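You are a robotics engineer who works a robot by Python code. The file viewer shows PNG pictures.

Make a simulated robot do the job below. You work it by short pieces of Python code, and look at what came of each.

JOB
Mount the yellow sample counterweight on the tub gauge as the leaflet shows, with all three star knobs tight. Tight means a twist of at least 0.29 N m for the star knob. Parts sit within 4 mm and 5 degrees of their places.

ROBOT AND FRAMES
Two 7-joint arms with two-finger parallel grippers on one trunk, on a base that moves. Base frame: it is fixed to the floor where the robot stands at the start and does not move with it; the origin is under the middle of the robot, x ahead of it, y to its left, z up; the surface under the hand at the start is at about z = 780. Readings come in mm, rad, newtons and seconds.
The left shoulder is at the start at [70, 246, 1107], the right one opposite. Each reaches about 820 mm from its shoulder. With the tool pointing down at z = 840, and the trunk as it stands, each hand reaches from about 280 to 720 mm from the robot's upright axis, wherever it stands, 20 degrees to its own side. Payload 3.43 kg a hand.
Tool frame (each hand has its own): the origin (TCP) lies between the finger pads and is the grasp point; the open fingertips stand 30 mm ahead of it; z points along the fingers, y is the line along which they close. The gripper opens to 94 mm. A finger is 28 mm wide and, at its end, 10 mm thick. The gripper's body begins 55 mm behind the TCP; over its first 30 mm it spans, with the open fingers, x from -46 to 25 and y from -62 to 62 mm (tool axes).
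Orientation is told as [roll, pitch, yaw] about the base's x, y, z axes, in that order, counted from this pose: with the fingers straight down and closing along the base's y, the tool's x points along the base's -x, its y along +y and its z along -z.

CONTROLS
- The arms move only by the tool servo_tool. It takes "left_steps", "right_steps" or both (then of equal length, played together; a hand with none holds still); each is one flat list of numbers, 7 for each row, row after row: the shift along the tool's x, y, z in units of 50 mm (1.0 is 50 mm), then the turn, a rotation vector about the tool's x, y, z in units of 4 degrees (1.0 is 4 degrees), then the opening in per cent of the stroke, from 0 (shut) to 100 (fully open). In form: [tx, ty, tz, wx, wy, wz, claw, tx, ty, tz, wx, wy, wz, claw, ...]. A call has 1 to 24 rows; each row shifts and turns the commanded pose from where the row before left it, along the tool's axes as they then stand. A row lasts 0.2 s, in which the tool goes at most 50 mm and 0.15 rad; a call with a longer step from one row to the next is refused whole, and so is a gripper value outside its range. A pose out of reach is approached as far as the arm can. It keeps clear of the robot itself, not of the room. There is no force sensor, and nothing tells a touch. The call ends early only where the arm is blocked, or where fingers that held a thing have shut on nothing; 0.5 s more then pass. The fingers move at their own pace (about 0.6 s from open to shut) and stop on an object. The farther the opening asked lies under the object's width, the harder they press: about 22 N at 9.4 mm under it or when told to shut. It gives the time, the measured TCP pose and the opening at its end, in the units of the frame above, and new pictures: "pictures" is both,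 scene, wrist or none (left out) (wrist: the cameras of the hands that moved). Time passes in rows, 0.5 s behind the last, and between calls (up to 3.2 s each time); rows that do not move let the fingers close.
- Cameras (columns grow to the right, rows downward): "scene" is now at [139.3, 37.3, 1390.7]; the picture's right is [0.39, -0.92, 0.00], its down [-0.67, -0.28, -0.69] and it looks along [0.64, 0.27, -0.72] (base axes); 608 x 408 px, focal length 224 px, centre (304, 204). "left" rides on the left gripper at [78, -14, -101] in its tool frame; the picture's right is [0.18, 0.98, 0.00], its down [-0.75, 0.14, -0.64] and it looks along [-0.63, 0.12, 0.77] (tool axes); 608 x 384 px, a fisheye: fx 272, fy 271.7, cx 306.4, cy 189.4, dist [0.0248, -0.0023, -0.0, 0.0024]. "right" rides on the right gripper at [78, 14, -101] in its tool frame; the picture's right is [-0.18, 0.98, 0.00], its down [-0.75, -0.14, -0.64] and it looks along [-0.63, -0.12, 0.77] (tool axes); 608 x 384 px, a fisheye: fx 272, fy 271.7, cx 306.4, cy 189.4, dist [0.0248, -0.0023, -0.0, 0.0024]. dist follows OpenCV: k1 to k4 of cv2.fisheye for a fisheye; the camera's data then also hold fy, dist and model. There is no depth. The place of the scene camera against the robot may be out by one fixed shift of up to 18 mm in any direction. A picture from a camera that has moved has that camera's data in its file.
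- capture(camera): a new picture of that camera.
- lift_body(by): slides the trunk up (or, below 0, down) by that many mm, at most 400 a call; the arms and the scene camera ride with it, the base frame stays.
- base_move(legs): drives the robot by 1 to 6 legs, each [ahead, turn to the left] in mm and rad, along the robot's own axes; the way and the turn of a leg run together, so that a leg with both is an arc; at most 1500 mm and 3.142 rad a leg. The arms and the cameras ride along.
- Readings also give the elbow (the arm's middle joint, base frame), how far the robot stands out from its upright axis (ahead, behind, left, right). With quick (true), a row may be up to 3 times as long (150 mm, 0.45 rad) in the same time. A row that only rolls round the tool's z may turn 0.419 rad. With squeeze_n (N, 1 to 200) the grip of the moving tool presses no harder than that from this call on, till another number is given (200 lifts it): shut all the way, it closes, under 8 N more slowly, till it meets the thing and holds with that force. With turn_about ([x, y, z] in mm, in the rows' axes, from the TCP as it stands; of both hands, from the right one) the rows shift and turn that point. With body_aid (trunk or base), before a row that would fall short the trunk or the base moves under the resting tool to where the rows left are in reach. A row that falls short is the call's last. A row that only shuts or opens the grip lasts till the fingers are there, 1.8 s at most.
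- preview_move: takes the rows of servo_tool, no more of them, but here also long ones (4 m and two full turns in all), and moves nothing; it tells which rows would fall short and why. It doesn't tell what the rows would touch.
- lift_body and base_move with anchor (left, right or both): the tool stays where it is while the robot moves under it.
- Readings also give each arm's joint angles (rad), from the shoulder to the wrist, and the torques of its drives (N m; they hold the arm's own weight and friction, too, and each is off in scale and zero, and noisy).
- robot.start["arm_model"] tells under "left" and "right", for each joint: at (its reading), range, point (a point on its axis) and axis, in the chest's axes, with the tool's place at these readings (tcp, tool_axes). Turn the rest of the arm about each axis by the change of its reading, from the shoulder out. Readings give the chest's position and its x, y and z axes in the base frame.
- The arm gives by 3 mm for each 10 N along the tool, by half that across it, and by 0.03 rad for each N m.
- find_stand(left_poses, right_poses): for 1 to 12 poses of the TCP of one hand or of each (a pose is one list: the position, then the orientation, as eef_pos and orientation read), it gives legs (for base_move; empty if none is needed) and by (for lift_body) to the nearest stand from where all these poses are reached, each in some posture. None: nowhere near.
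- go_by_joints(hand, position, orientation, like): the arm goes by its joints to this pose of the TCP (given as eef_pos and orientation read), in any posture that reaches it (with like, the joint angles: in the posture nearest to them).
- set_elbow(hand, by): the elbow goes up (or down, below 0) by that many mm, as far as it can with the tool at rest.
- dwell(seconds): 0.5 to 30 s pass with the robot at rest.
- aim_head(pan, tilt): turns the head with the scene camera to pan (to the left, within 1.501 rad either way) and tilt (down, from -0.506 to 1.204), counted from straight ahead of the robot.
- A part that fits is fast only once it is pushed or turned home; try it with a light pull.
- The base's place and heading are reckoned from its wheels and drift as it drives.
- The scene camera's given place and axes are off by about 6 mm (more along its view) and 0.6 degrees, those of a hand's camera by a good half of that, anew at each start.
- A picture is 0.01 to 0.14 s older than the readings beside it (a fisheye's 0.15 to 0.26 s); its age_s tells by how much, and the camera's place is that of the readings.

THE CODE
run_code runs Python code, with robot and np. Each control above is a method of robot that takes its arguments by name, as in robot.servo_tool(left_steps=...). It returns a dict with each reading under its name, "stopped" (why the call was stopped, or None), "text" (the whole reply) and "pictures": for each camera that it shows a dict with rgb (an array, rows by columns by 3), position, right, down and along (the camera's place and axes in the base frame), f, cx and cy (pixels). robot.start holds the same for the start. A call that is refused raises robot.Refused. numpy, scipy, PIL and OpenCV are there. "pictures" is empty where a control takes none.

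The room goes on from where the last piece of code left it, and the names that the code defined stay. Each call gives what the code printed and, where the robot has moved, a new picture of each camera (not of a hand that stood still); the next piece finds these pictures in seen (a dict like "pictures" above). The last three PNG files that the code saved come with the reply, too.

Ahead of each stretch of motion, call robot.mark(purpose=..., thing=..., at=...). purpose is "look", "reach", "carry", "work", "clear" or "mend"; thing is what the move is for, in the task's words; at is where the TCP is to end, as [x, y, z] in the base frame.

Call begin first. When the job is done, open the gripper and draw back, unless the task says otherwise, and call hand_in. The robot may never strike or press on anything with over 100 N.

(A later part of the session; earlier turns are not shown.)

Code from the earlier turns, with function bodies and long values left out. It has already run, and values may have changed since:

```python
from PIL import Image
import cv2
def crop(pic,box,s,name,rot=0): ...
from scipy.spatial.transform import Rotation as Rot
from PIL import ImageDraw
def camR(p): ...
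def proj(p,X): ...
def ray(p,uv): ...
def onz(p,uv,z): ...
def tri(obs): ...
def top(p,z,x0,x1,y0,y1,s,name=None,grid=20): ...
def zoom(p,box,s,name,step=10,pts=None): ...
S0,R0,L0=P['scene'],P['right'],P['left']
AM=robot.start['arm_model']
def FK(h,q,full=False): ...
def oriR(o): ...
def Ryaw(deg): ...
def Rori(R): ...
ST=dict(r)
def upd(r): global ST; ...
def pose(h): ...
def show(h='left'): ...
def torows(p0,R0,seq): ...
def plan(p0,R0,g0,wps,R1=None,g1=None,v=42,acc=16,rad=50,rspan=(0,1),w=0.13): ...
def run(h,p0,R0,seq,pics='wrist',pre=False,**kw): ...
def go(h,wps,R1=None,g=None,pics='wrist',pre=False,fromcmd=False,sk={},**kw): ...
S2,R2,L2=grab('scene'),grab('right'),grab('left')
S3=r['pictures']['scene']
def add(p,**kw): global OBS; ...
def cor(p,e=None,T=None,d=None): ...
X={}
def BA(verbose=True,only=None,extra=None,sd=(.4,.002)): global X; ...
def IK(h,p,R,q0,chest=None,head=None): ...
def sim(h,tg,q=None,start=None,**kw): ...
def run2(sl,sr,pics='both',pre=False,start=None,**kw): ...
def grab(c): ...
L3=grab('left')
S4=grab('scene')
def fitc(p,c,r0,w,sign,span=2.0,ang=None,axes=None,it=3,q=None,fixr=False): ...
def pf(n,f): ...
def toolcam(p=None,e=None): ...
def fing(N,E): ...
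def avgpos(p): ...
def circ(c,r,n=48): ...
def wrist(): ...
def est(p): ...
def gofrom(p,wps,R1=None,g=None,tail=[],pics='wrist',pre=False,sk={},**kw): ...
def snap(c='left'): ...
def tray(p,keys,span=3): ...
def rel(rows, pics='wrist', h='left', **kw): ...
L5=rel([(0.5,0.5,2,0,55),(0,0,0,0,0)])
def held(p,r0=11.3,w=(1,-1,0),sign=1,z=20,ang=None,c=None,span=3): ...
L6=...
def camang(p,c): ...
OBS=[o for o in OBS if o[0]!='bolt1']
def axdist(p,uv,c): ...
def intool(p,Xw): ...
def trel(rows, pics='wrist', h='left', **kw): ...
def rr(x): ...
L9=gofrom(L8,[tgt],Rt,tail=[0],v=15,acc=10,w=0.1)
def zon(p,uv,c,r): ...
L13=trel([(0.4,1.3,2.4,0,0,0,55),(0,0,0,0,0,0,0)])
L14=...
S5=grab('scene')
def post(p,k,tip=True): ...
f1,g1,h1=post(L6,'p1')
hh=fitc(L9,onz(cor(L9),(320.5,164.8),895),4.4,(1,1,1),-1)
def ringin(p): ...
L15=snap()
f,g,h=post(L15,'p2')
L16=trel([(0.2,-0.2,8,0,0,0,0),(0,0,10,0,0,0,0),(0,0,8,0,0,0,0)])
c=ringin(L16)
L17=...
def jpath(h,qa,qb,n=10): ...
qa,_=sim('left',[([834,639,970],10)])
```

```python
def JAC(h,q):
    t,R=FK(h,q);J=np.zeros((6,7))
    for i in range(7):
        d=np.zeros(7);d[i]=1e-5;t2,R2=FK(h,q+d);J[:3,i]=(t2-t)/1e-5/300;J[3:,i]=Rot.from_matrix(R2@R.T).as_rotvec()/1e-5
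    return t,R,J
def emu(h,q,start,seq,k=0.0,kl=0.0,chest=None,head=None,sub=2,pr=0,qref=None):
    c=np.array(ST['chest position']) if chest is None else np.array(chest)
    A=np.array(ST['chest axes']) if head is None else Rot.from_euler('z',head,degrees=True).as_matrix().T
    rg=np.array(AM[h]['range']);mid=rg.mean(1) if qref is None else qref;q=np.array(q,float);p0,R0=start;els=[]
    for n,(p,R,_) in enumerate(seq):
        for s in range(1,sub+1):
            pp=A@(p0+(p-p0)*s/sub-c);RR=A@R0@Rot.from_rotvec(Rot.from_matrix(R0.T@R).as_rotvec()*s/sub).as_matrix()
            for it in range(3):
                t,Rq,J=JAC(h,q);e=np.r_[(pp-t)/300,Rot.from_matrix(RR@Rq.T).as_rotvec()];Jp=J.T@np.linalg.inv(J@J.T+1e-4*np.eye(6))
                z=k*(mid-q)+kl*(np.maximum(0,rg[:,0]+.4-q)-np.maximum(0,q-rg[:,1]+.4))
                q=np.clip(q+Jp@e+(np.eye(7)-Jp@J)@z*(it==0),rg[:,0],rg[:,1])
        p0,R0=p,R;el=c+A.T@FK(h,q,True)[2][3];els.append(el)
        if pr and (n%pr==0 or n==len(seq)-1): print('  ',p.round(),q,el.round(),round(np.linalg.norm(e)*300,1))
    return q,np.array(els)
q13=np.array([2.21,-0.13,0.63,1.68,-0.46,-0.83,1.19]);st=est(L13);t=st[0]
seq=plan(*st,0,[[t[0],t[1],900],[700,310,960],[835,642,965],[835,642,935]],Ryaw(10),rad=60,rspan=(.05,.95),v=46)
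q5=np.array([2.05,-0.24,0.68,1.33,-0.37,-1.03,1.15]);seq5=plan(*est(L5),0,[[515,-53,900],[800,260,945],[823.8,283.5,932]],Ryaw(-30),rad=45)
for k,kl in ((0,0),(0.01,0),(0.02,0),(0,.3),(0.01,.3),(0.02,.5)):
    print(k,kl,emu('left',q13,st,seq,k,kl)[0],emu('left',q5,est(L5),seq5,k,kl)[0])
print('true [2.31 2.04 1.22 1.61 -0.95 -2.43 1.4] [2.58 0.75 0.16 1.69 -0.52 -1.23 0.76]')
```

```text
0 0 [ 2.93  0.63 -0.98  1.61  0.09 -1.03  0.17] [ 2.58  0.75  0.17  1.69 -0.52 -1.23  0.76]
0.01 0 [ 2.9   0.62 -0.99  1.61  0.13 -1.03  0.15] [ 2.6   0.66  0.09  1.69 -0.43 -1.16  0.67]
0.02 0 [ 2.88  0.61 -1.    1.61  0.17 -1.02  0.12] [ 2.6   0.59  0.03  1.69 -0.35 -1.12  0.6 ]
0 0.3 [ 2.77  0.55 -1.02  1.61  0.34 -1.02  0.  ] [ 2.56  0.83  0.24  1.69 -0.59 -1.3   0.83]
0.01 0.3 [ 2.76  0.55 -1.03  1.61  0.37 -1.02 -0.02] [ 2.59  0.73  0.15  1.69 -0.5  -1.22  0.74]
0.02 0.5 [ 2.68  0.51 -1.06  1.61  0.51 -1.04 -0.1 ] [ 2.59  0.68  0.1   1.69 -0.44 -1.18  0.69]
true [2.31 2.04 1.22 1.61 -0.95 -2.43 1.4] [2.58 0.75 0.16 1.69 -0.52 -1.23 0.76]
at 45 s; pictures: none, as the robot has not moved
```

```python
_=emu('left',q13,st,seq,pr=2)
qn=np.array(ST['left_joint angles']);s17=est(L17);t=s17[0]
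for name,q0 in (('now',qn),('low',np.array([2.38,2.08,1.12,1.61,-1.05,-2.36,1.34]))):
    for via in ([790,220,965],):
        print(name,via)
        sq=plan(*s17,0,[[t[0],t[1],965],via,[522,87,920],[522,87,828]],Ryaw(-45),rad=60,rspan=(.1,.9),v=46)
        _=emu('left',q0,s17,sq,pr=2)
```

```text
[520.  18. 840.] [ 2.23 -0.12  0.65  1.68 -0.44 -0.86  1.19] [ 545.  260. 1261.] 0.0
   [532.  38. 899.] [ 2.38 -0.01  0.68  1.78 -0.37 -0.96  1.22] [ 547.  299. 1299.] 0.0
   [578. 111. 919.] [ 2.54  0.19  0.55  2.   -0.4  -0.92  1.21] [ 562.  366. 1327.] 0.0
   [624. 186. 935.] [ 2.7   0.37  0.36  2.14 -0.44 -0.94  1.18] [ 568.  437. 1340.] 0.0
   [670. 261. 950.] [ 2.89  0.53  0.11  2.21 -0.48 -1.01  1.13] [ 561.  507. 1341.] 0.0
   [711. 339. 960.] [ 2.97  0.61 -0.2   2.21 -0.48 -1.07  1.02] [ 561.  540. 1331.] 63.3
   [746. 422. 962.] [ 2.97  0.42 -0.52  2.16 -0.24 -0.96  0.63] [ 536.  510. 1355.] 78.6
   [779. 505. 963.] [ 2.97  0.37 -0.76  2.01  0.   -0.94  0.32] [ 528.  506. 1360.] 26.9
   [813. 587. 964.] [ 2.97  0.47 -0.93  1.79  0.1  -1.02  0.22] [ 543.  533. 1345.] 2.0
   [835. 642. 946.] [ 2.94  0.62 -0.99  1.61  0.1  -1.06  0.18] [ 566.  559. 1319.] 0.0
   [835. 642. 935.] [ 2.93  0.63 -0.98  1.61  0.09 -1.03  0.17] [ 570.  561. 1315.] 0.0
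now [790, 220, 965]
   [835. 640. 891.] [ 0.61  2.07  2.03  1.62 -0.76 -1.35  0.82] [ 529.  695. 1208.] 0.0
   [833. 626. 954.] [ 0.59  2.15  2.16  1.64 -0.66 -1.52  0.9 ] [ 516.  692. 1229.] 0.0
   [824. 541. 965.] [ 0.52  2.12  2.36  1.79 -0.68 -1.56  1.05] [ 530.  683. 1231.] 0.0
   [815. 454. 965.] [ 0.39  1.98  2.57  1.87 -0.73 -1.66  1.24] [ 564.  673. 1207.] 36.9
   [806. 367. 965.] [ 0.75  1.46  2.57  1.87 -0.8  -2.22  1.68] [ 623.  640. 1087.] 9.7
   [796. 280. 965.] [ 0.96  1.13  2.45  1.79 -0.77 -2.5   1.89] [ 660.  566. 1044.] 0.0
   [756. 205. 959.] [ 1.06  0.93  2.33  1.78 -0.78 -2.55  2.  ] [ 674.  509. 1031.] 0.0
   [679. 165. 946.] [ 1.08  0.83  2.24  1.93 -0.78 -2.53  2.11] [ 675.  480. 1021.] 0.0
   [602. 126. 933.] [ 1.1   0.68  2.13  2.   -0.81 -2.52  2.21] [ 672.  435. 1010.] 0.0
   [530.  91. 904.] [ 1.06  0.48  2.04  2.   -0.93 -2.5   2.26] [653. 384. 986.] 0.0
   [522.  87. 839.] [ 0.84  0.43  2.07  1.97 -1.2  -2.46  2.14] [623. 393. 932.] 0.0
   [522.  87. 828.] [ 0.8   0.43  2.08  1.96 -1.25 -2.45  2.11] [618. 395. 925.] 0.0
low [790, 220, 965]
   [835. 640. 891.] [ 2.4   2.1   1.08  1.62 -1.1  -2.32  1.31] [ 514.  704. 1005.] 0.0
   [833. 626. 954.] [ 2.28  2.    1.25  1.64 -0.86 -2.49  1.5 ] [ 526.  708. 1036.] 0.0
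   [824. 541. 965.] [ 2.25  1.9   1.21  1.79 -0.79 -2.42  1.6 ] [ 547.  701. 1054.] 0.0
   [815. 454. 965.] [ 2.26  1.74  1.1   1.87 -0.8  -2.26  1.62] [ 580.  682. 1081.] 0.0
   [806. 367. 965.] [ 2.23  1.5   1.03  1.87 -0.81 -2.05  1.57] [ 619.  644. 1121.] 0.0
   [796. 280. 965.] [ 2.15  1.22  1.03  1.78 -0.79 -1.87  1.51] [ 654.  584. 1160.] 0.0
   [756. 205. 959.] [ 2.08  1.01  1.07  1.78 -0.78 -1.76  1.51] [ 670.  529. 1179.] 0.0
   [679. 165. 946.] [ 2.06  0.9   1.09  1.93 -0.81 -1.67  1.59] [ 674.  497. 1188.] 0.0
   [602. 126. 933.] [ 2.03  0.73  1.13  2.   -0.84 -1.58  1.67] [ 674.  446. 1197.] 0.0
   [530.  91. 904.] [ 1.95  0.51  1.17  2.   -0.92 -1.48  1.74] [ 665.  382. 1193.] 0.0
   [522.  87. 839.] [ 1.82  0.45  1.11  1.97 -1.1  -1.37  1.76] [ 667.  360. 1160.] 0.0
   [522.  87. 828.] [ 1.8   0.44  1.09  1.96 -1.13 -1.36  1.76] [ 667.  358. 1154.] 0.0
at 45 s; pictures: none, as the robot has not moved
```

```python
robot.mark(purpose="mend",thing="elbow, to keep it clear of the counterweight",at=[835,640,880])
r=upd(robot.set_elbow(hand='left',by=-190));show()
L18=snap();s18=est(L18);t=s18[0];qn=np.array(ST['left_joint angles'])
sq=plan(*s18,66,[[t[0],t[1],965],[720,280,960],[522,87,910],[522,87,828]],Ryaw(-45),rad=60,rspan=(.1,.9),v=46)
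q,_=emu('left',qn,s18,sq,pr=3)
for via in ([[830,250,960]],[[720,280,960]]):
    s2=plan(*sq[-1],[[522,87,900]]+via+[[925,694,965],[925,694,880]],Ryaw(10),rad=60,rspan=(.1,.9),v=46);print()
    emu('left',q,sq[-1][:2],s2,pr=3)
```

```text
left t 47.9 [835.3 640.1 880.1] [0.   0.06 9.97] gap 61.9 
  q [ 2.31  2.08  1.09  1.61 -1.13 -2.21  1.25] tau [  2.64 -10.25   7.99   2.48  -0.05  -0.04   0.04] elb [509.2, 707.5, 1015.5] chest [183.4, 314.0, 1105.5]
   [835. 639. 891.] [ 2.3   2.07  1.12  1.61 -1.09 -2.24  1.27] [ 512.  708. 1019.] 0.0
   [817. 583. 964.] [ 2.16  1.98  1.32  1.77 -0.8  -2.44  1.55] [ 524.  711. 1051.] 0.0
   [776. 455. 962.] [ 2.14  1.83  1.23  2.03 -0.77 -2.3   1.66] [ 557.  696. 1071.] 0.0
   [735. 327. 961.] [ 2.12  1.49  1.14  2.1  -0.8  -2.03  1.68] [ 620.  641. 1121.] 0.0
   [657. 219. 944.] [ 2.04  1.12  1.15  2.14 -0.85 -1.77  1.72] [ 665.  554. 1162.] 0.0
   [563. 126. 920.] [ 1.93  0.71  1.22  2.08 -0.91 -1.61  1.78] [ 678.  434. 1179.] 0.0
   [522.  87. 839.] [ 1.74  0.49  1.18  1.97 -1.13 -1.46  1.79] [ 672.  366. 1140.] 0.0
   [522.  87. 828.] [ 1.72  0.48  1.17  1.96 -1.16 -1.44  1.79] [ 672.  364. 1134.] 0.0

   [522.  87. 839.] [ 1.74  0.49  1.18  1.97 -1.13 -1.46  1.79] [ 672.  366. 1140.] 0.0
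   [580. 118. 911.] [ 1.89  0.7   1.22  2.02 -0.93 -1.61  1.7 ] [ 679.  431. 1171.] 0.0
   [698. 180. 934.] [ 1.95  0.98  1.19  1.92 -0.87 -1.73  1.56] [ 676.  513. 1163.] 0.0
   [811. 248. 956.] [ 1.98  1.12  1.17  1.66 -0.81 -1.85  1.41] [ 667.  551. 1155.] 0.0
   [856. 373. 961.] [ 2.05  1.41  1.16  1.65 -0.83 -2.    1.37] [ 633.  623. 1129.] 0.0
   [884. 505. 963.] [ 2.11  1.64  1.2   1.53 -0.87 -2.15  1.31] [ 596.  668. 1100.] 0.0
   [913. 636. 964.] [ 2.15  1.7   1.24  1.2  -0.94 -2.21  1.13] [ 585.  677. 1093.] 0.0
   [925. 694. 891.] [ 2.08  1.67  1.06  0.97 -1.01 -1.87  0.79] [ 590.  672. 1092.] 0.0
   [925. 694. 880.] [ 2.06  1.66  1.03  0.97 -1.01 -1.82  0.77] [ 590.  672. 1091.] 0.0

   [522.  87. 839.] [ 1.74  0.49  1.18  1.97 -1.13 -1.46  1.79] [ 672.  366. 1140.] 0.0
   [567. 131. 914.] [ 1.91  0.73  1.22  2.09 -0.93 -1.6   1.75] [ 679.  439. 1175.] 0.0
   [660. 222. 942.] [ 2.03  1.13  1.15  2.14 -0.86 -1.77  1.67] [ 664.  556. 1160.] 0.0
   [742. 324. 960.] [ 2.13  1.47  1.13  2.07 -0.8  -2.01  1.6 ] [ 623.  637. 1124.] 0.0
   [801. 444. 962.] [ 2.16  1.74  1.17  1.93 -0.8  -2.23  1.52] [ 576.  683. 1083.] 0.0
   [860. 563. 963.] [ 2.2   1.82  1.21  1.6  -0.86 -2.32  1.35] [ 561.  693. 1071.] 0.0
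   [918. 681. 954.] [ 2.25  1.69  1.14  1.06 -1.   -2.18  1.01] [ 587.  675. 1091.] 0.0
   [925. 694. 880.] [ 2.17  1.67  0.95  0.97 -1.02 -1.84  0.78] [ 590.  672. 1089.] 0.0
at 48 s; pictures: scene
```

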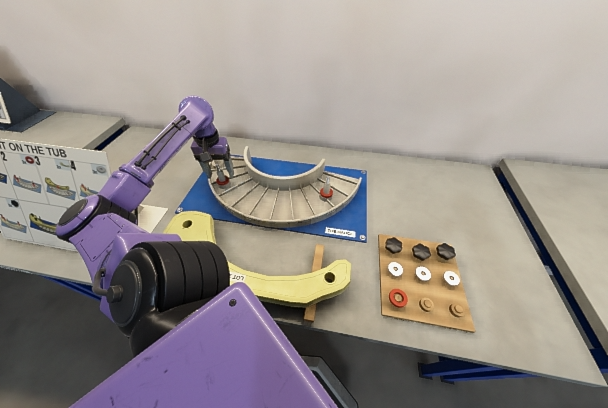

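```python
robot.mark(purpose="reach",thing="third red ring",at=[521.9,87.1,828])
L19=gofrom(L18,[[t[0],t[1],965],[700,300,955],[521.9,87.1,905],[521.9,87.1,828]],Ryaw(-45),rad=55,rspan=(.1,.9),v=46)
c,f=held(L19);print(ringin(L19))
```

```text
left t 52.3 [523.4  87.1 826.9] [  0.17   0.29 -44.81] gap 61.9 
  q [ 1.71  0.48  1.18  1.95 -1.15 -1.46  1.79] tau [12.54  1.14  7.68 -0.48 -0.08  0.12  0.03] elb [670.1, 361.5, 1129.4] chest [183.1, 313.7, 1105.7]
  err [ 1.5  0.  -1.1] [0.32 0.08 0.19]
held [ 1.38 -0.73 20.  ] r 11.36 mad 0.10 n 72 [310.01 148.71]
   by size [ 1.76 -0.82 19.37]
ring far/top [ 1.33 -0.79 20.  ] near/bottom [ 0.75 -0.61 30.  ]
[ 1.04 -0.7  25.  ]
at 52 s; pictures: scene, left
```

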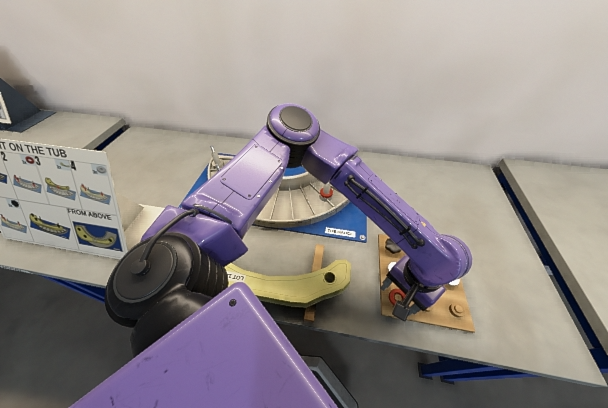

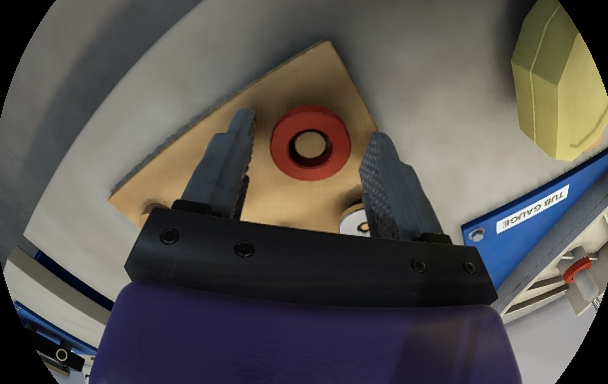

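```python
a=camang(L14,X['p3base'])
f=fitc(L14,X['p3base'],10.8,(1,1,1),1,ang=a+np.arange(-75,76,4),span=4,fixr=True);pf('p3',f);print(X['p3base'])
p3=f['c'] if np.linalg.norm(f['c']-X['p3base'])<3 and f['mad']<.3 else X['p3base']
p3=(p3+X['p3base'])/2
robot.mark(purpose="reach",thing="third red ring",at=[522,87,827])
L20=trel([(1,-0.7,0,0,0,0,55),(0,0,0,0,0,0,0)])
if 36<ST['left_finger_gap']<44:
    robot.mark(purpose="carry",thing="third red ring",at=[float(p3[0]),float(p3[1]),880])
    t=est(L20)[0]
    L21=gofrom(L20,[[t[0],t[1],900],[720,300,965],[p3[0],p3[1],978],[p3[0],p3[1],908]],Ryaw(10),rad=55,rspan=(.05,.9),v=48)
    f,g,h=post(L21,'p3');print(ringin(L21))
    print('base',intool(L21,g['c']),'tip',intool(L21,h['c']))
    zoom(L21,(240,50,400,200),7,'b.png',10,np.vstack([f['pts'],g['pts'],h['pts']]))
```

```text
p3 [926.44 695.67 823.19] r 10.80 mad 0.11 n 35 [323.41 191.32]
[924.91 693.64 823.19]
left t 53.3 [523.5  88.7 825.9] [  0.17   0.11 -44.81] gap 41.1 
  q [ 1.71  0.48  1.18  1.96 -1.16 -1.45  1.8 ] tau [12.91  0.34  8.09 -0.52  0.02  0.02 -0.02] elb [671.1, 361.7, 1133.9] chest [183.2, 313.8, 1105.7]
left t 58.5 [926.2 693.8 907.5] [-0.17  0.    9.8 ] gap 41.1 
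  q [ 2.19  1.68  1.03  0.98 -1.02 -1.95  0.83] tau [  4.54 -11.32   6.79   1.03   0.1    0.09   0.03] elb [590.9, 671.6, 1090.2] chest [183.4, 314.1, 1105.3]
  err [ 0.52 -0.85 -0.5 ] [-0.17 -0.03 -0.2 ]
postbase [925.14 693.84 823.19] r 10.80 mad 0.89 n 31 [309.63 102.65]
shoulder [925.33 696.02 823.19] r 21.00 mad 0.10 n 39 [312.38 103.89]
tip [925.08 697.71 896.11] r 4.60 mad 0.23 n 31 [318.3  161.38]
ring far/top [-1.15  0.62 20.  ] near/bottom [-0.62  0.85 30.  ]
[-0.88  0.74 25.  ]
base [-0.07  2.02 84.29] tip [-0.1   3.51 11.37]
at 59 s; pictures: scene, left, b.png
```

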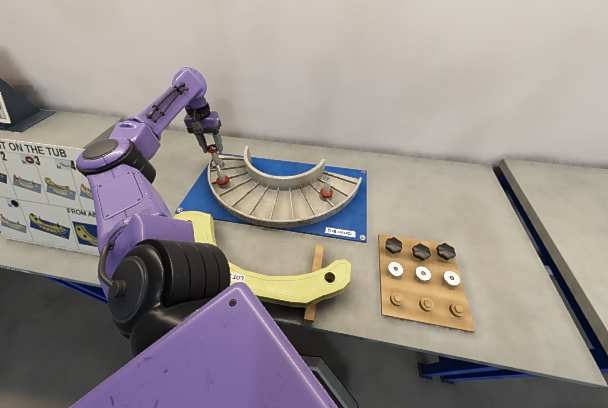

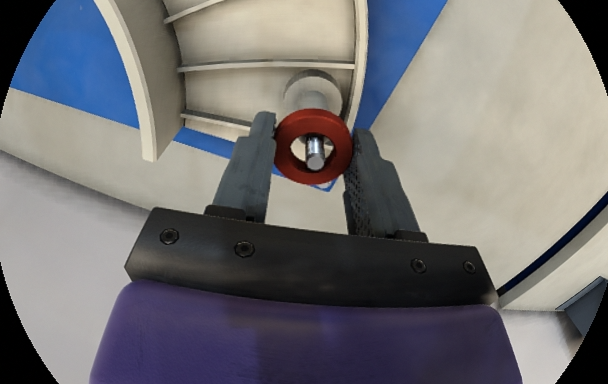

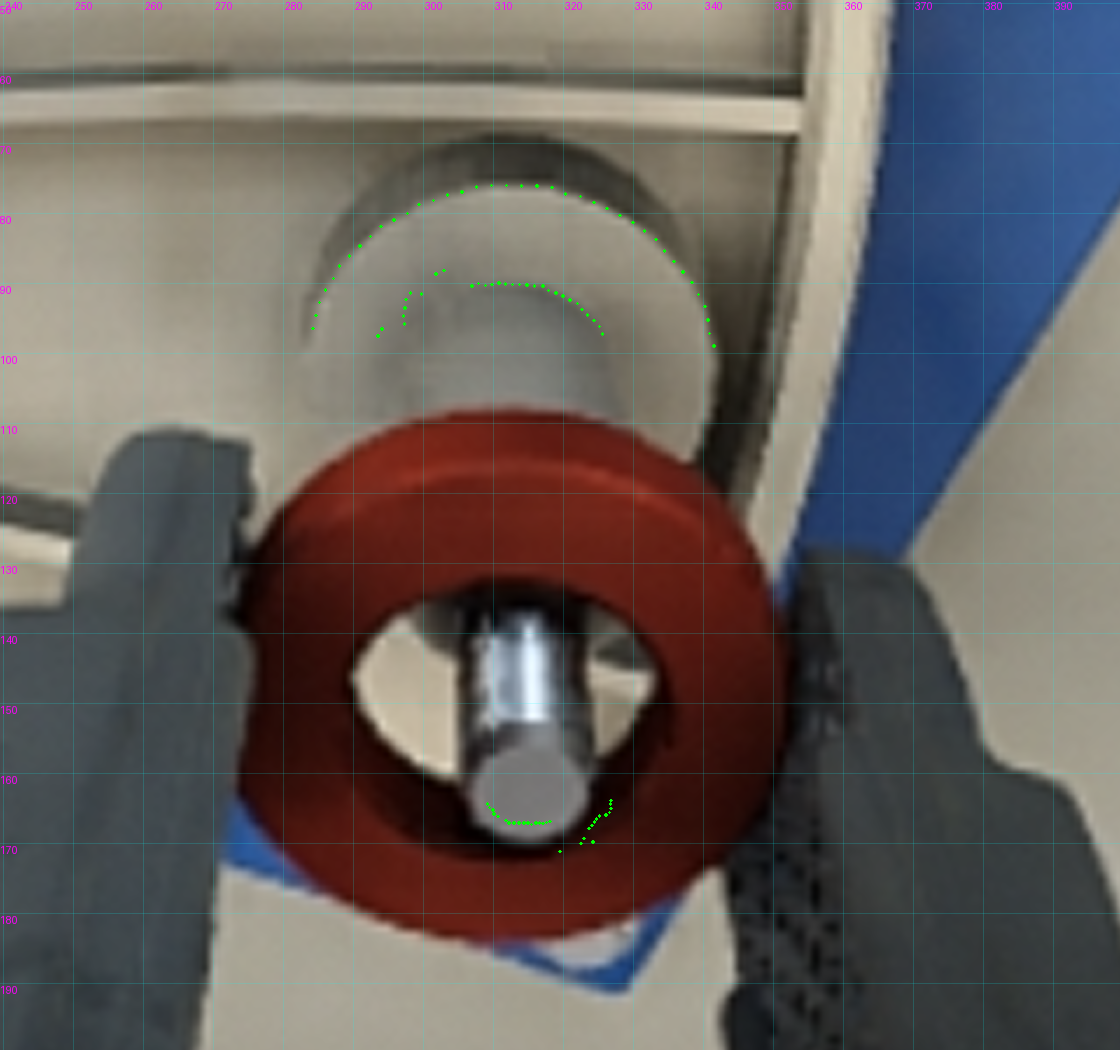

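```python
add(L21,p3base=g['uv'],p3tip=(315,162.8))
robot.mark(purpose="carry",thing="third red ring",at=[925.3,695.5,880])
L22=trel([(0.6,1.2,8,0,0,0,0),(0,0,10,0,0,0,0),(0,0,9,0,0,0,0)])
c=ringin(L22)
if abs(c[0]+0.88)<1:
    robot.mark(purpose="clear",thing="third red ring",at=[925.3,695.5,880])
    L23=trel([(0,0,0,0,0,0,66)])
    L23=snap()
    zoom(L23,(240,60,400,220),6,'b.png',10)
```

```text
left t 59.8 [925.8 693.2 883.5] [-0.11 -0.17  9.8 ] gap 40.7 
  q [ 2.16  1.67  0.97  0.97 -1.02 -1.84  0.78] tau [  3.67 -10.23   5.42   1.52   1.24   0.48   0.02] elb [589.0, 672.3, 1090.4] chest [183.1, 314.6, 1105.0]
ring far/top [-4.81  2.09 20.  ] near/bottom [-1.19  0.49 30.  ]
at 60 s; pictures: scene, left
```

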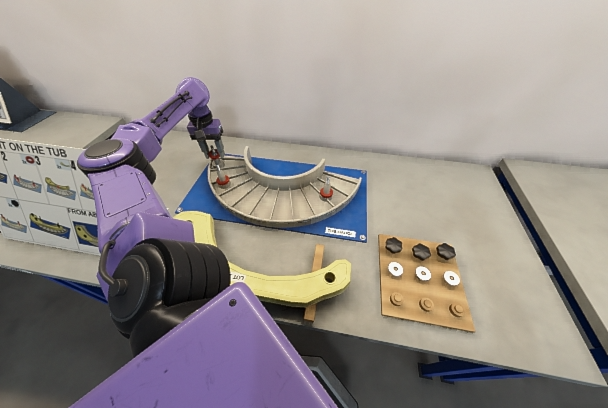

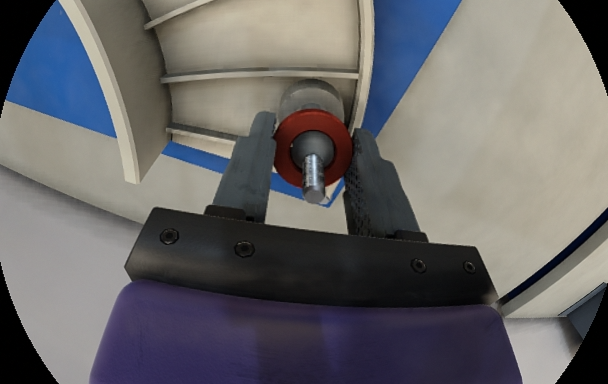

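```python
L22=snap()
a=zoom(L22,(250,70,380,215),6,None,10);b=zoom(L16,(250,70,380,215),6,None,10)
im=Image.new('RGB',(a.width*2,a.height));im.paste(a,(0,0));im.paste(b,(a.width,0));im.save('a.png')
def force(tau,tau0,q=None,h='left'):
    q=np.array(ST[h+'_joint angles']) if q is None else q
    t,R,J=JAC(h,q);Jv=R.T@J[:3]*0.3;W=np.array([1,1,1.5,1.5,6,6,6.])
    return -np.linalg.lstsq(Jv.T*W[:,None],(np.array(tau)-tau0)*W,rcond=None)[0]
print('force on tool (tool axes)',force(ST['left_joint torques'],[4.54,-11.32,6.79,1.03,0.05,0.05,0.0]))
```

```text
force on tool (tool axes) [-1.77  5.24 -7.08]
at 60 s; pictures: a.png
```

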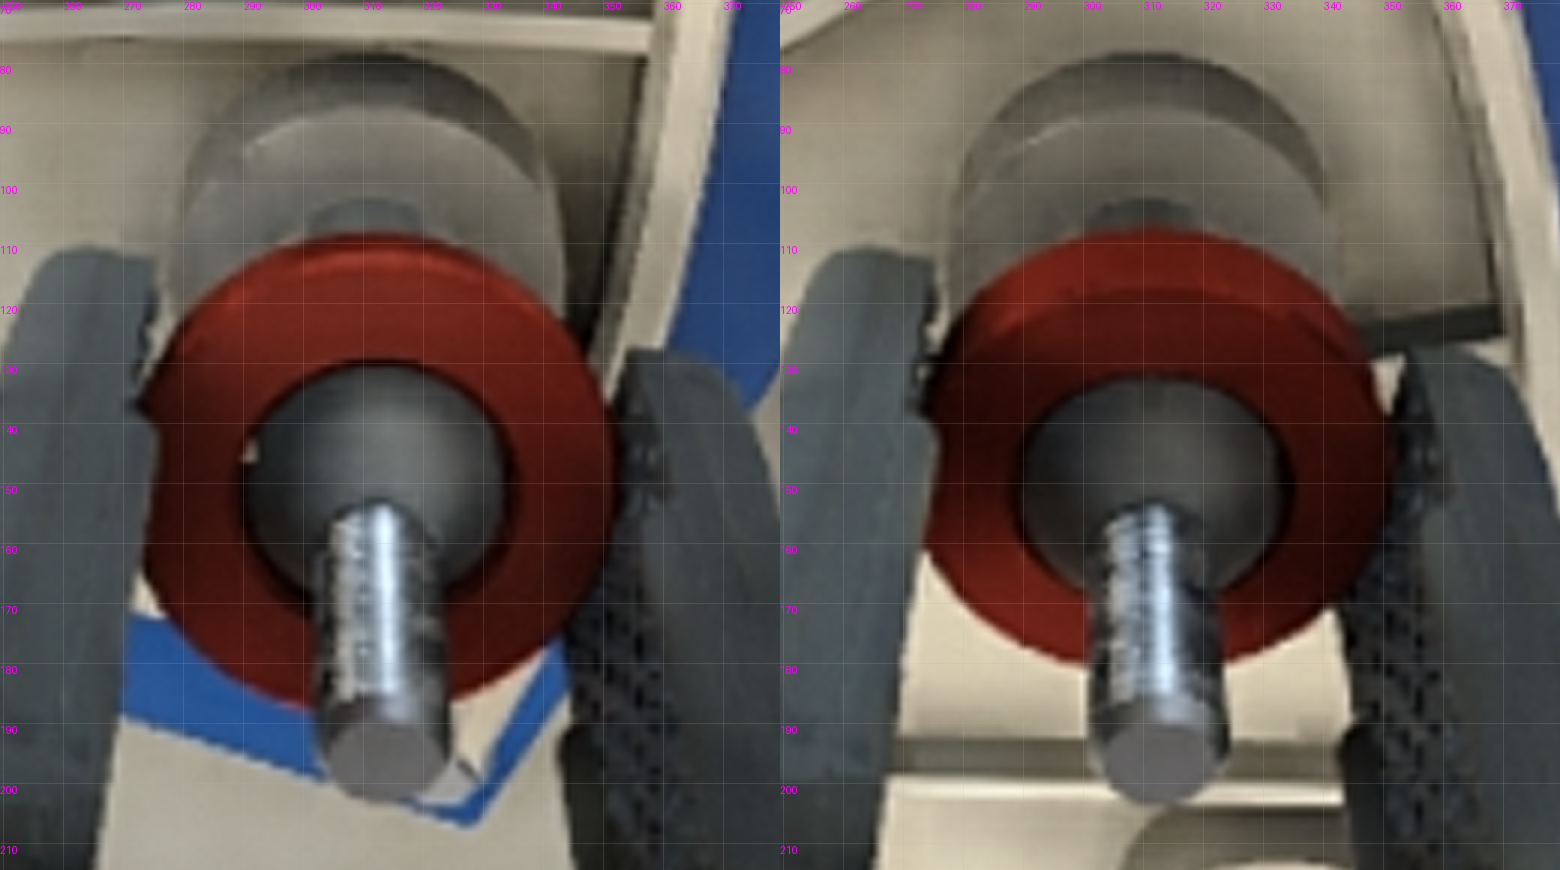

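```python
robot.mark(purpose="mend",thing="third red ring",at=[930,696,884])
L23=trel([(0,0.8,-2.5,0,3,0,0),(0,0,-0.5,0,3.5,0,0),(0,0,0,0,3,0,0)],turn_about=[0,0,24])
robot.mark(purpose="clear",thing="third red ring",at=[930,696,884])
L24=trel([(0,0,0,0,0,0,66)]);L24=snap()
a=zoom(L23,(250,70,380,215),6,None,10);b=zoom(L24,(250,70,380,215),6,None,10,proj(cor(L24),circ(X['p3base']+[0.5,2,10],21)))
def side(ims,name):
    im=Image.new('RGB',(sum(i.width for i in ims),max(i.height for i in ims)));x=0
    for i in ims: im.paste(i,(x,0));x+=i.width
    im.save(name)
side([a,b],'a.png')
```

```text
left t 60.9 [929.6 696.  883. ] [-0.34  9.57  9.91] gap 40.7 
  q [ 1.95  1.4   0.81  0.58 -0.58 -1.93  0.64] tau [ 7.34 -6.87  4.32 -2.63 -0.09 -0.06 -0.01] elb [635.2, 621.9, 1109.0] chest [183.6, 314.6, 1104.9]
left t 61.4 [929.9 695.7 883.1] [0.17 9.63 9.85] gap 62.0 
  q [ 1.95  1.4   0.81  0.59 -0.59 -1.93  0.64] tau [ 7.43 -6.48  4.06 -3.22 -0.08 -0.11  0.02] elb [637.2, 621.7, 1112.9] chest [184.0, 315.3, 1105.3]
at 61 s; pictures: scene, left, a.png
```

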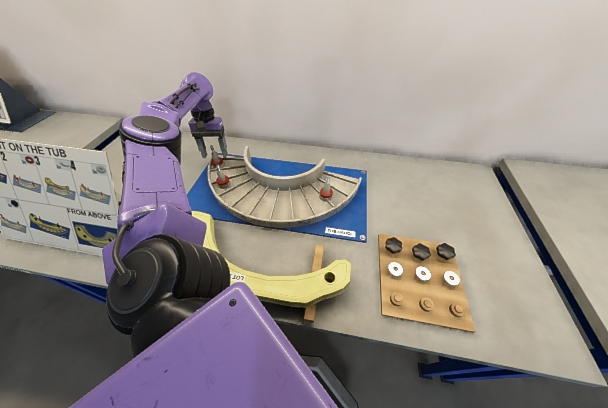

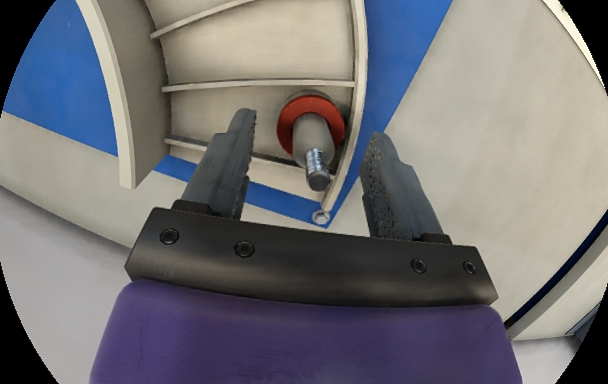

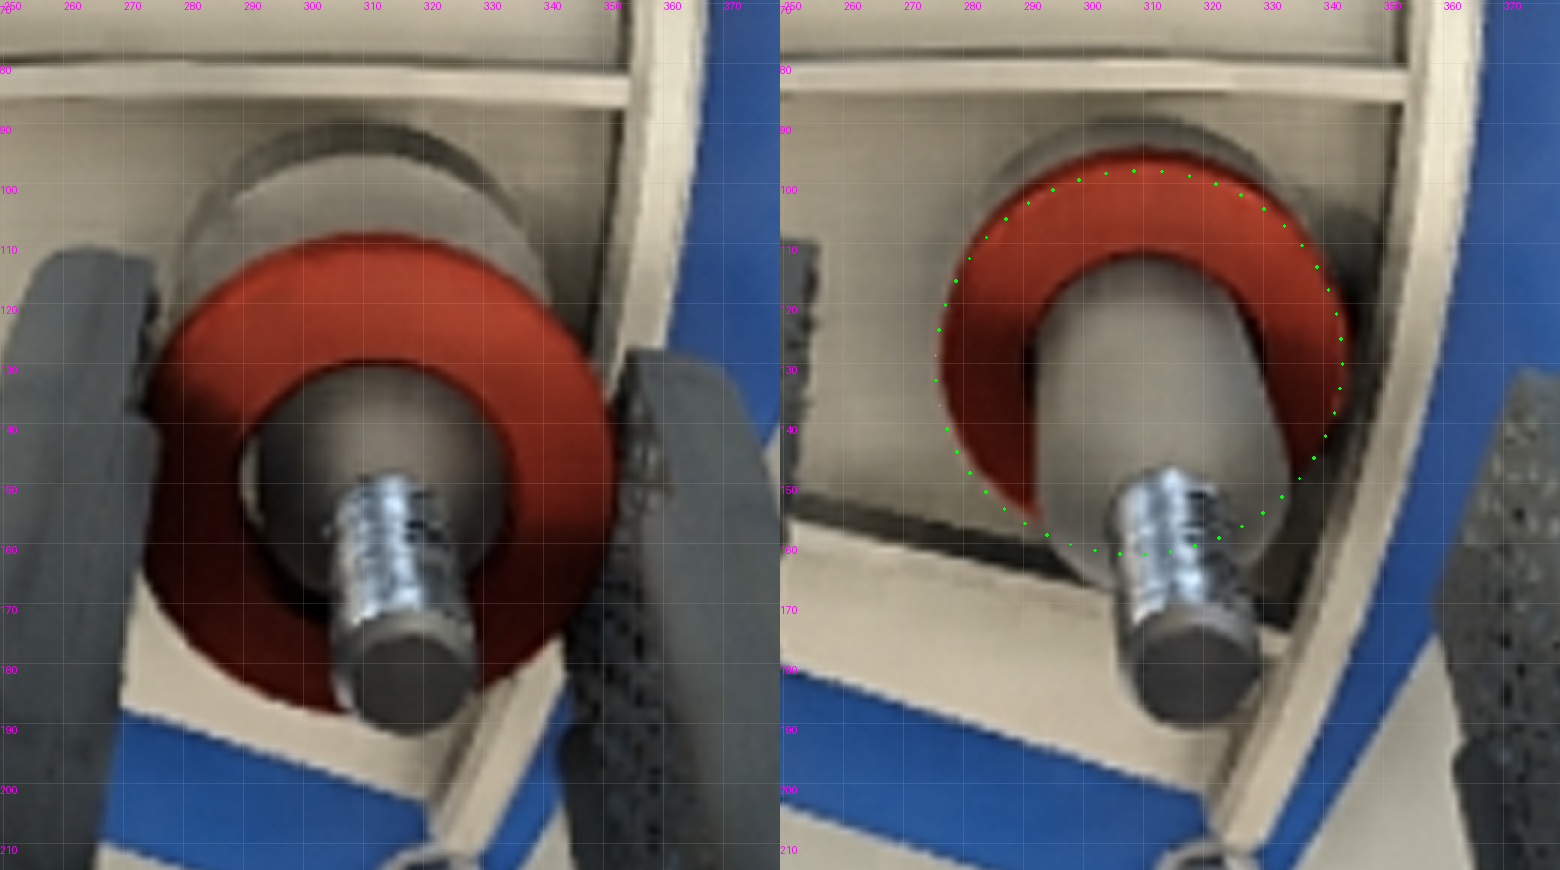

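```python
add(L24,p3tip=(318.7,182.3));add(L14,p3base=(323.4,191.3))
for p,ks in ((L0,('h1','h2')),(R0,('h1',)),(S0,('h1','h2','h3')),(S5,('h1','h3')),(S3,('h1',))):
    for k in ks:
        f=fitc(p,X[k],13,(1,1,0),1,span=4);pf(p['cam']+k,f);add(p,**{k:f['uv']})
f=fitc(L0,X['h3'],13,(1,1,0),1,span=4,ang=np.arange(40,235,5),fixr=True);pf('h3',f);add(L0,h3=f['uv'])
add(S5,**{k:uv for k,p,uv in OBS if p is S3 and k in('wR','wM','wL','blueNR','blueFR','p1tip','trayNL','barF_R','barF_L','wc1','p2base')})
BA(extra=fing,sd=(.7,.002),only=['p1tip','p2tip','p3tip','p1base','h1','h2','h3','wc1','wc2','barF_R','barF_L'])
H=np.array([X['h%d'%i][:2] for i in (1,2,3)]);PP=np.array([X['p%dtip'%i][:2] for i in (1,2,3)])
def rigid(A,B):
    a,b=A.mean(0),B.mean(0);M=(A-a).T@(B-b);th=np.arctan2(M[0,1]-M[1,0],M[0,0]+M[1,1]);R=np.array([[np.cos(th),-np.sin(th)],[np.sin(th),np.cos(th)]])
    return th,R,b-R@a,(A-a)@R.T+b-B
th,R_,t_,e=rigid(H,PP);print(np.degrees(th),PP.mean(0)-H.mean(0),e)
top(cor(L0),X['h1'][2],440,700,190,750,2.3,'a.png',20)
top(cor(S5),X['h1'][2],440,700,190,750,2.3,'b.png',20)
```

```text
lefth1 [537.77 257.25 838.02] r 13.27 mad 0.11 n 72 [236.07  82.53]
lefth2 [547.63 613.95 838.02] r 13.33 mad 0.11 n 72 [442.2  128.97]
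righth1 [537.62 257.9  838.02] r 13.04 mad 0.10 n 72 [503.48  68.88]
sceneh1 [537.05 255.84 838.02] r 12.53 mad 0.38 n 71 [282.89 218.74]
sceneh2 [547.35 611.02 838.02] r 12.08 mad 0.28 n 70 [193.04 187.82]
sceneh3 [638.03 665.74 838.01] r 11.97 mad 0.43 n 72 [197.73 169.39]
sceneh1 [535.83 255.74 838.02] r 12.90 mad 0.25 n 72 [329.36 276.83]
sceneh3 [638.85 667.95 838.01] r 12.80 mad 0.21 n 72 [186.87 223.38]
sceneh1 [537.29 256.87 838.02] r 12.88 mad 0.20 n 72 [329.24 276.85]
h3 [640.16 670.33 838.01] r 13.00 mad 0.18 n 39 [445.02 174.4 ]
rms 0.29275020488893233
scene [ 6.2   3.04 17.81] [-0.17  0.33  0.39]
left [-2.56  2.71  3.75] [-0.38  0.49 -0.21]
right [ 0.87 -1.26 -0.55] [-0.15  0.09 -0.06]
ep 0 [ 1.8  -2.83] -0.3991048557560147
p1base [823.37 284.1  823.67]
p1tip [823.36 284.1  897.11]
wc1 [472.68 304.81 836.36]
wc2 [517.02 224.54 835.34]
barF_R [645.21 276.79 798.54]
barF_L [645.24 298.83 798.53]
p2tip [833.95 639.64 897.33]
p3tip [925.65 695.67 897.18]
h1 [537.41 256.99 838.87]
h2 [547.45 613.15 838.86]
h3 [640.07 669.54 838.85]
  big p3tip left [ 770.9  283.  1140.4] [1.42 0.43]
  big blueNR left [515.1 -52.8 826.7] [ 0.54 -1.18]
-0.023365237835718557 [286.01  26.57] [[-0.05 -0.52]
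 [-0.45  0.1 ]
 [ 0.49  0.42]]
at 61 s; pictures: a.png, b.png
```

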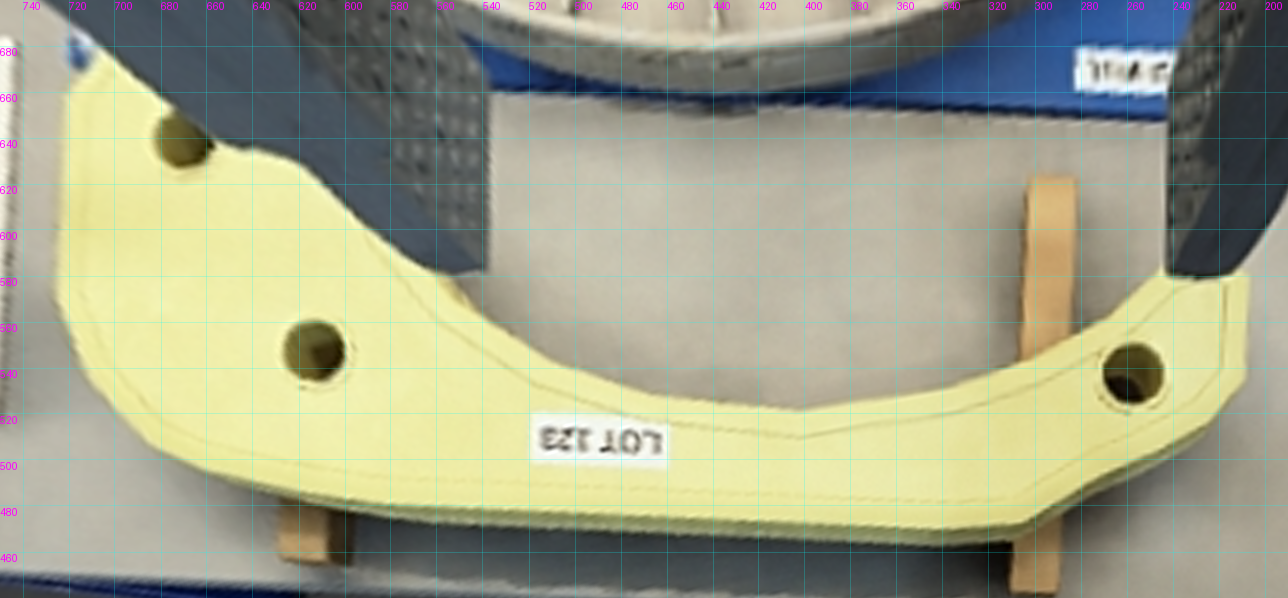

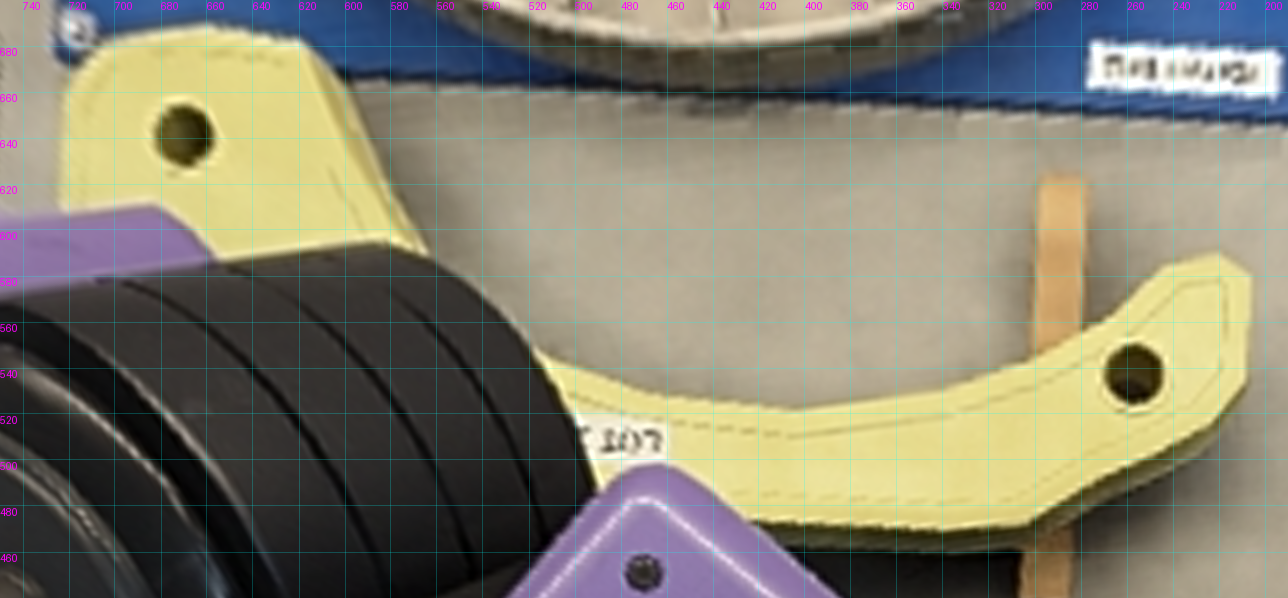

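```python
W=np.array([(580,207),(535,208),(514,225),(503,247),(490,276),(472,305),(470,340),(480,565),(487,620),(496,658),(508,684),(535,708),(565,723),(585,726),(660,721),(678,708),(686,680),(688,650),(682,618),(630,588),(575,556),(545,514),(529,468),(521.5,402),(531,340),(543,302),(564,263),(584,243),(590,220)],float)
M=cv2.moments(W.astype(np.float32));print('area',M['m00'],'com',M['m10']/M['m00'],M['m01']/M['m00'])
print(tri([(cor(L2),(373,143.5)),(cor(S3),(323,158.3))]),tri([(cor(L2),(522,96.5)),(cor(S3),(246.5,145.7)),(cor(L21),(150,160))]))
def topo(p,z,name,polys):
    x0,x1,y0,y1,s=720,1000,200,780,2.2
    im=top(cor(p),z,x0,x1,y0,y1,s,None,20);d=ImageDraw.Draw(im)
    for Q in polys: d.line([((y1-b)*s,(x1-a)*s) for a,b in list(Q)+[Q[0]]],fill=(255,0,0))
    im.save(name)
zt=tri([(cor(L2),(522,96.5)),(cor(S3),(246.5,145.7)),(cor(L21),(150,160))])[0][2]
topo(L2,zt,'a.png',[W+[286,26.6]]);topo(L6,zt,'b.png',[W+[286,26.6]]);topo(L14,zt,'c.png',[W+[286,26.6]])
q=toolcam(L3)
for uv in [(255.8,110.3),(243,107.5),(234,113),(226.5,131.5),(213,133),(205,150)]:
    d=ray(q,uv);o=q['position'];print(o+d*(13.3-o[0])/d[0])
```

```text
area 49309.0 com 552.3542760956418 525.012631230269
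(array([952.28, 304.67, 862.28]), [array([ 0.3, -0.2]), array([ 0.1, -0. ])]) (array([987.74, 594.14, 860.67]), [array([0.4, 0.2]), array([-0. ,  0.5]), array([-0.9,  1.1])])
[ 13.3  -31.41  29.95]
[ 13.3  -38.41  31.22]
[ 13.3  -41.43  23.29]
[ 13.3  -40.51   4.05]
[ 13.3  -45.88   1.27]
[ 13.3  -45.3  -12.35]
at 61 s; pictures: a.png, b.png, c.png
```

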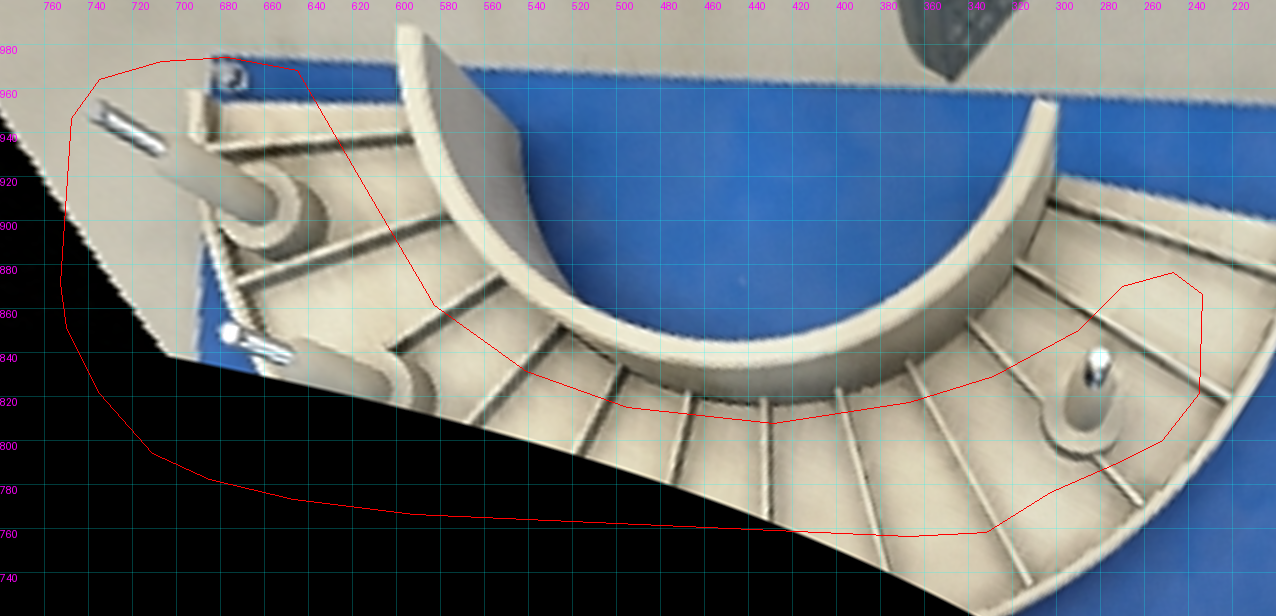

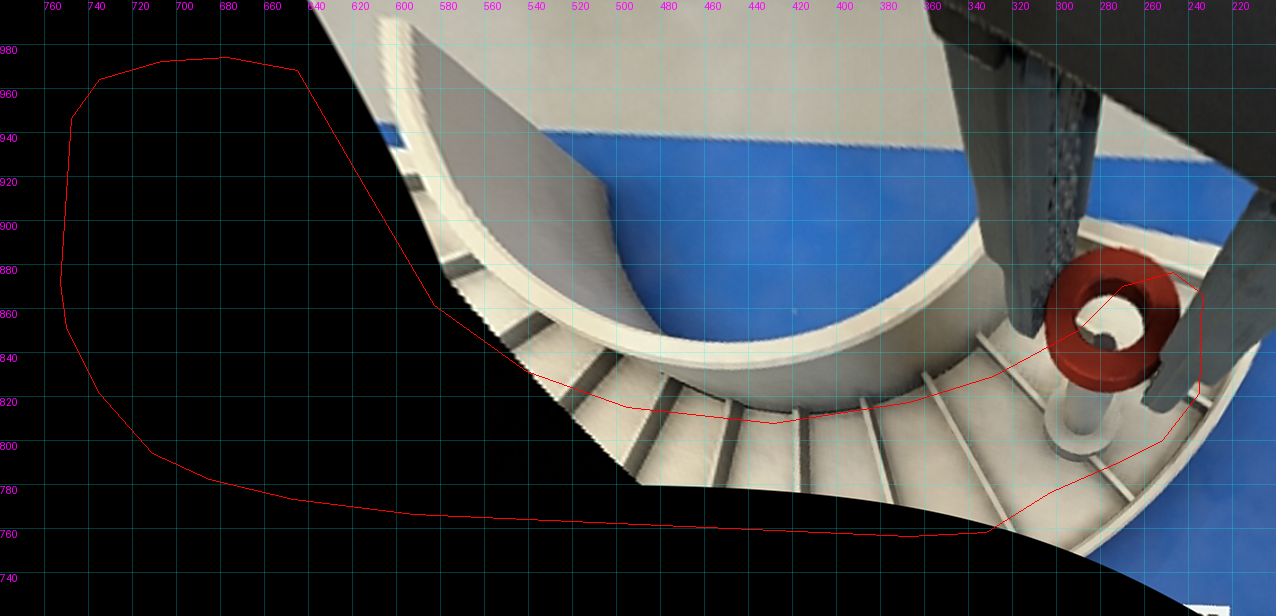

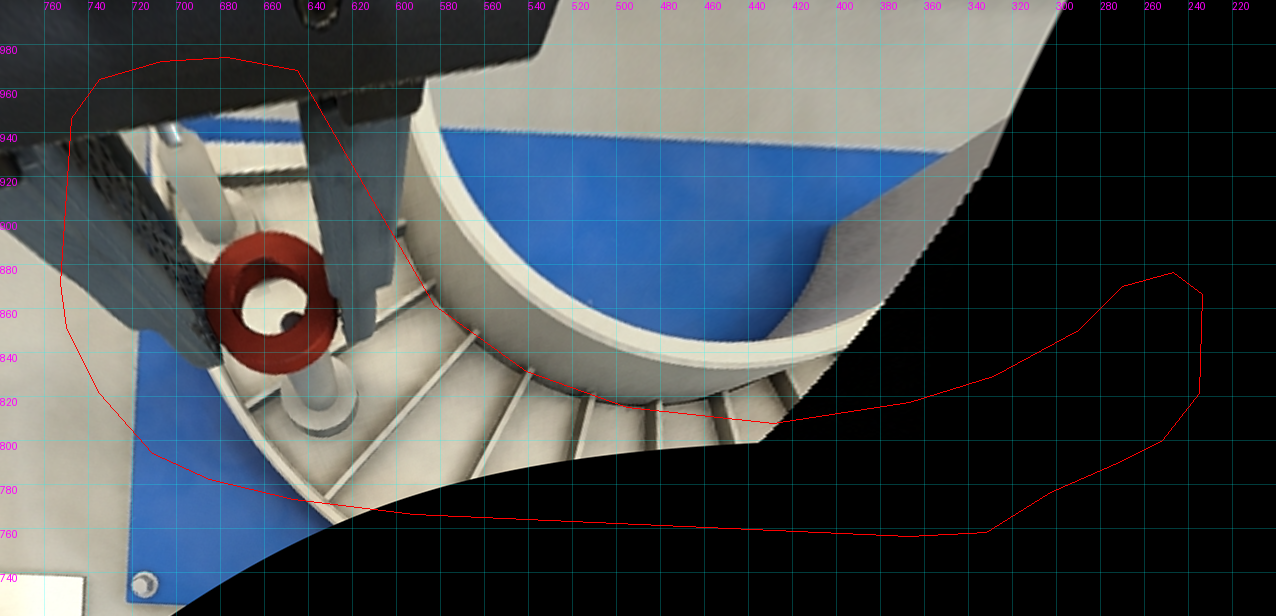

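```python
s0=est(L24);qn=np.array(ST['left_joint angles'])
for HD in (8,):
    sq=plan(*s0,66,[[926,696,975],[790,580,985]],Ryaw(-15),100,rad=50,rspan=(.3,1))
    q,_=emu('left',qn,s0,sq,pr=4)
    for hd in np.linspace(-40.7,HD,9)[1:]:
        q,el=emu('left',q,sq[-1][:2],[sq[-1]],head=hd);print('  turn',round(hd),q,el[0].round())
    s=sq[-1]
    for w,y in (([[508,490,930],[508,490,833]],-94),([[508,490,950],[794,517,950],[794,517,868]],-94)):
        sq=plan(*s,w,Ryaw(y));q,_=emu('left',q,s[:2],sq,head=HD,pr=4);s=sq[-1]
    print('right')
    Rz=Rot.from_euler('z',HD+40.7,degrees=True).as_matrix();c=np.array([185,315,0]);p,R=pose('right');s=(Rz@(p-c)+c,Rz@R,100);q=np.array(ST['right_joint angles'])
    for w,y in (([[523,267,930],[523,267,833]],-63.5),([[523,267,950],[809,294,950],[809,294,868]],-63.5)):
        sq=plan(*s,w,Ryaw(y));q,_=emu('right',q,s[:2],sq,head=HD,pr=4);s=sq[-1]
```

```text
[929. 695. 893.] [ 1.99  1.41  0.81  0.6  -0.61 -1.96  0.67] [ 635.  624. 1115.] 0.0
   [872. 650. 979.] [ 2.47  1.8   1.1   1.29 -0.71 -2.69  1.34] [ 574.  684. 1065.] 0.1
   [790. 580. 985.] [ 2.31  2.05  1.3   1.88 -0.54 -2.8   1.51] [ 517.  710. 1028.] 0.0
  turn -35 [ 2.5   1.89  1.04  1.84 -0.63 -2.65  1.43] [ 519.  727. 1042.]
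  turn -29 [ 2.68  1.69  0.74  1.78 -0.74 -2.35  1.25] [ 513.  747. 1083.]
  turn -22 [ 2.66  1.36  0.54  1.7  -0.74 -1.95  1.  ] [ 502.  753. 1161.]
  turn -16 [ 2.49  1.09  0.59  1.61 -0.67 -1.73  0.85] [ 496.  739. 1209.]
  turn -10 [ 2.33  0.88  0.68  1.49 -0.59 -1.65  0.76] [ 491.  725. 1226.]
  turn -4 [ 2.21  0.69  0.77  1.36 -0.53 -1.63  0.7 ] [ 485.  710. 1229.]
  turn 2 [ 2.11  0.51  0.84  1.2  -0.47 -1.64  0.65] [ 478.  693. 1224.]
  turn 8 [ 2.02  0.32  0.9   1.01 -0.42 -1.69  0.6 ] [ 469.  673. 1212.]
   [781. 577. 983.] [ 2.04  0.34  0.91  1.08 -0.44 -1.67  0.59] [ 464.  680. 1216.] 0.0
   [660. 539. 960.] [ 2.19  0.61  0.93  1.76 -0.67 -1.5   0.45] [ 410.  744. 1237.] 0.0
   [529. 497. 929.] [ 2.23  0.77  0.97  2.27 -0.86 -1.43  0.31] [ 380.  776. 1231.] 0.0
   [508. 490. 833.] [ 1.97  0.72  0.91  2.3  -1.24 -1.28  0.06] [ 414.  772. 1179.] 0.0
   [508. 490. 844.] [ 2.    0.73  0.92  2.31 -1.2  -1.3   0.06] [ 410.  774. 1185.] 0.0
   [572. 496. 950.] [ 2.17  0.72  1.06  2.11 -0.78 -1.52 -0.12] [ 394.  768. 1226.] 0.0
   [738. 512. 950.] [ 1.94  0.42  1.12  1.36 -0.68 -1.64 -0.47] [ 464.  698. 1194.] 0.0
   [794. 517. 868.] [ 1.71  0.25  1.12  0.98 -0.75 -1.56 -0.67] [ 496.  653. 1133.] 0.0
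right
   [ 626.   42. 1132.] [ 2.77  1.2   0.87  1.94  1.2   2.35 -2.56] [ 387. -170. 1215.] 0.0
   [ 580.  142. 1042.] [ 2.48  1.14  1.04  2.25  1.4   1.95 -1.81] [ 423. -154. 1210.] 0.0
   [531. 249. 942.] [ 2.14  0.78  1.14  2.35  1.4   1.54 -1.03] [ 507.  -75. 1216.] 0.0
   [523. 267. 833.] [ 1.89  0.63  1.    2.3   1.15  1.32 -0.66] [ 547.  -34. 1169.] 0.0
   [523. 267. 844.] [ 1.92  0.64  1.02  2.31  1.18  1.34 -0.67] [ 544.  -37. 1175.] 0.0
   [587. 273. 950.] [ 2.1   0.67  1.15  2.12  1.43  1.56 -1.03] [ 523.  -47. 1218.] 0.0
   [753. 289. 950.] [ 1.97  0.42  1.11  1.43  1.5   1.62 -1.5 ] [ 556.   23. 1201.] 0.0
   [809. 294. 868.] [ 1.76  0.27  1.08  1.09  1.51  1.52 -1.62] [ 576.   69. 1144.] 0.0
at 61 s; pictures: none, as the robot has not moved
```

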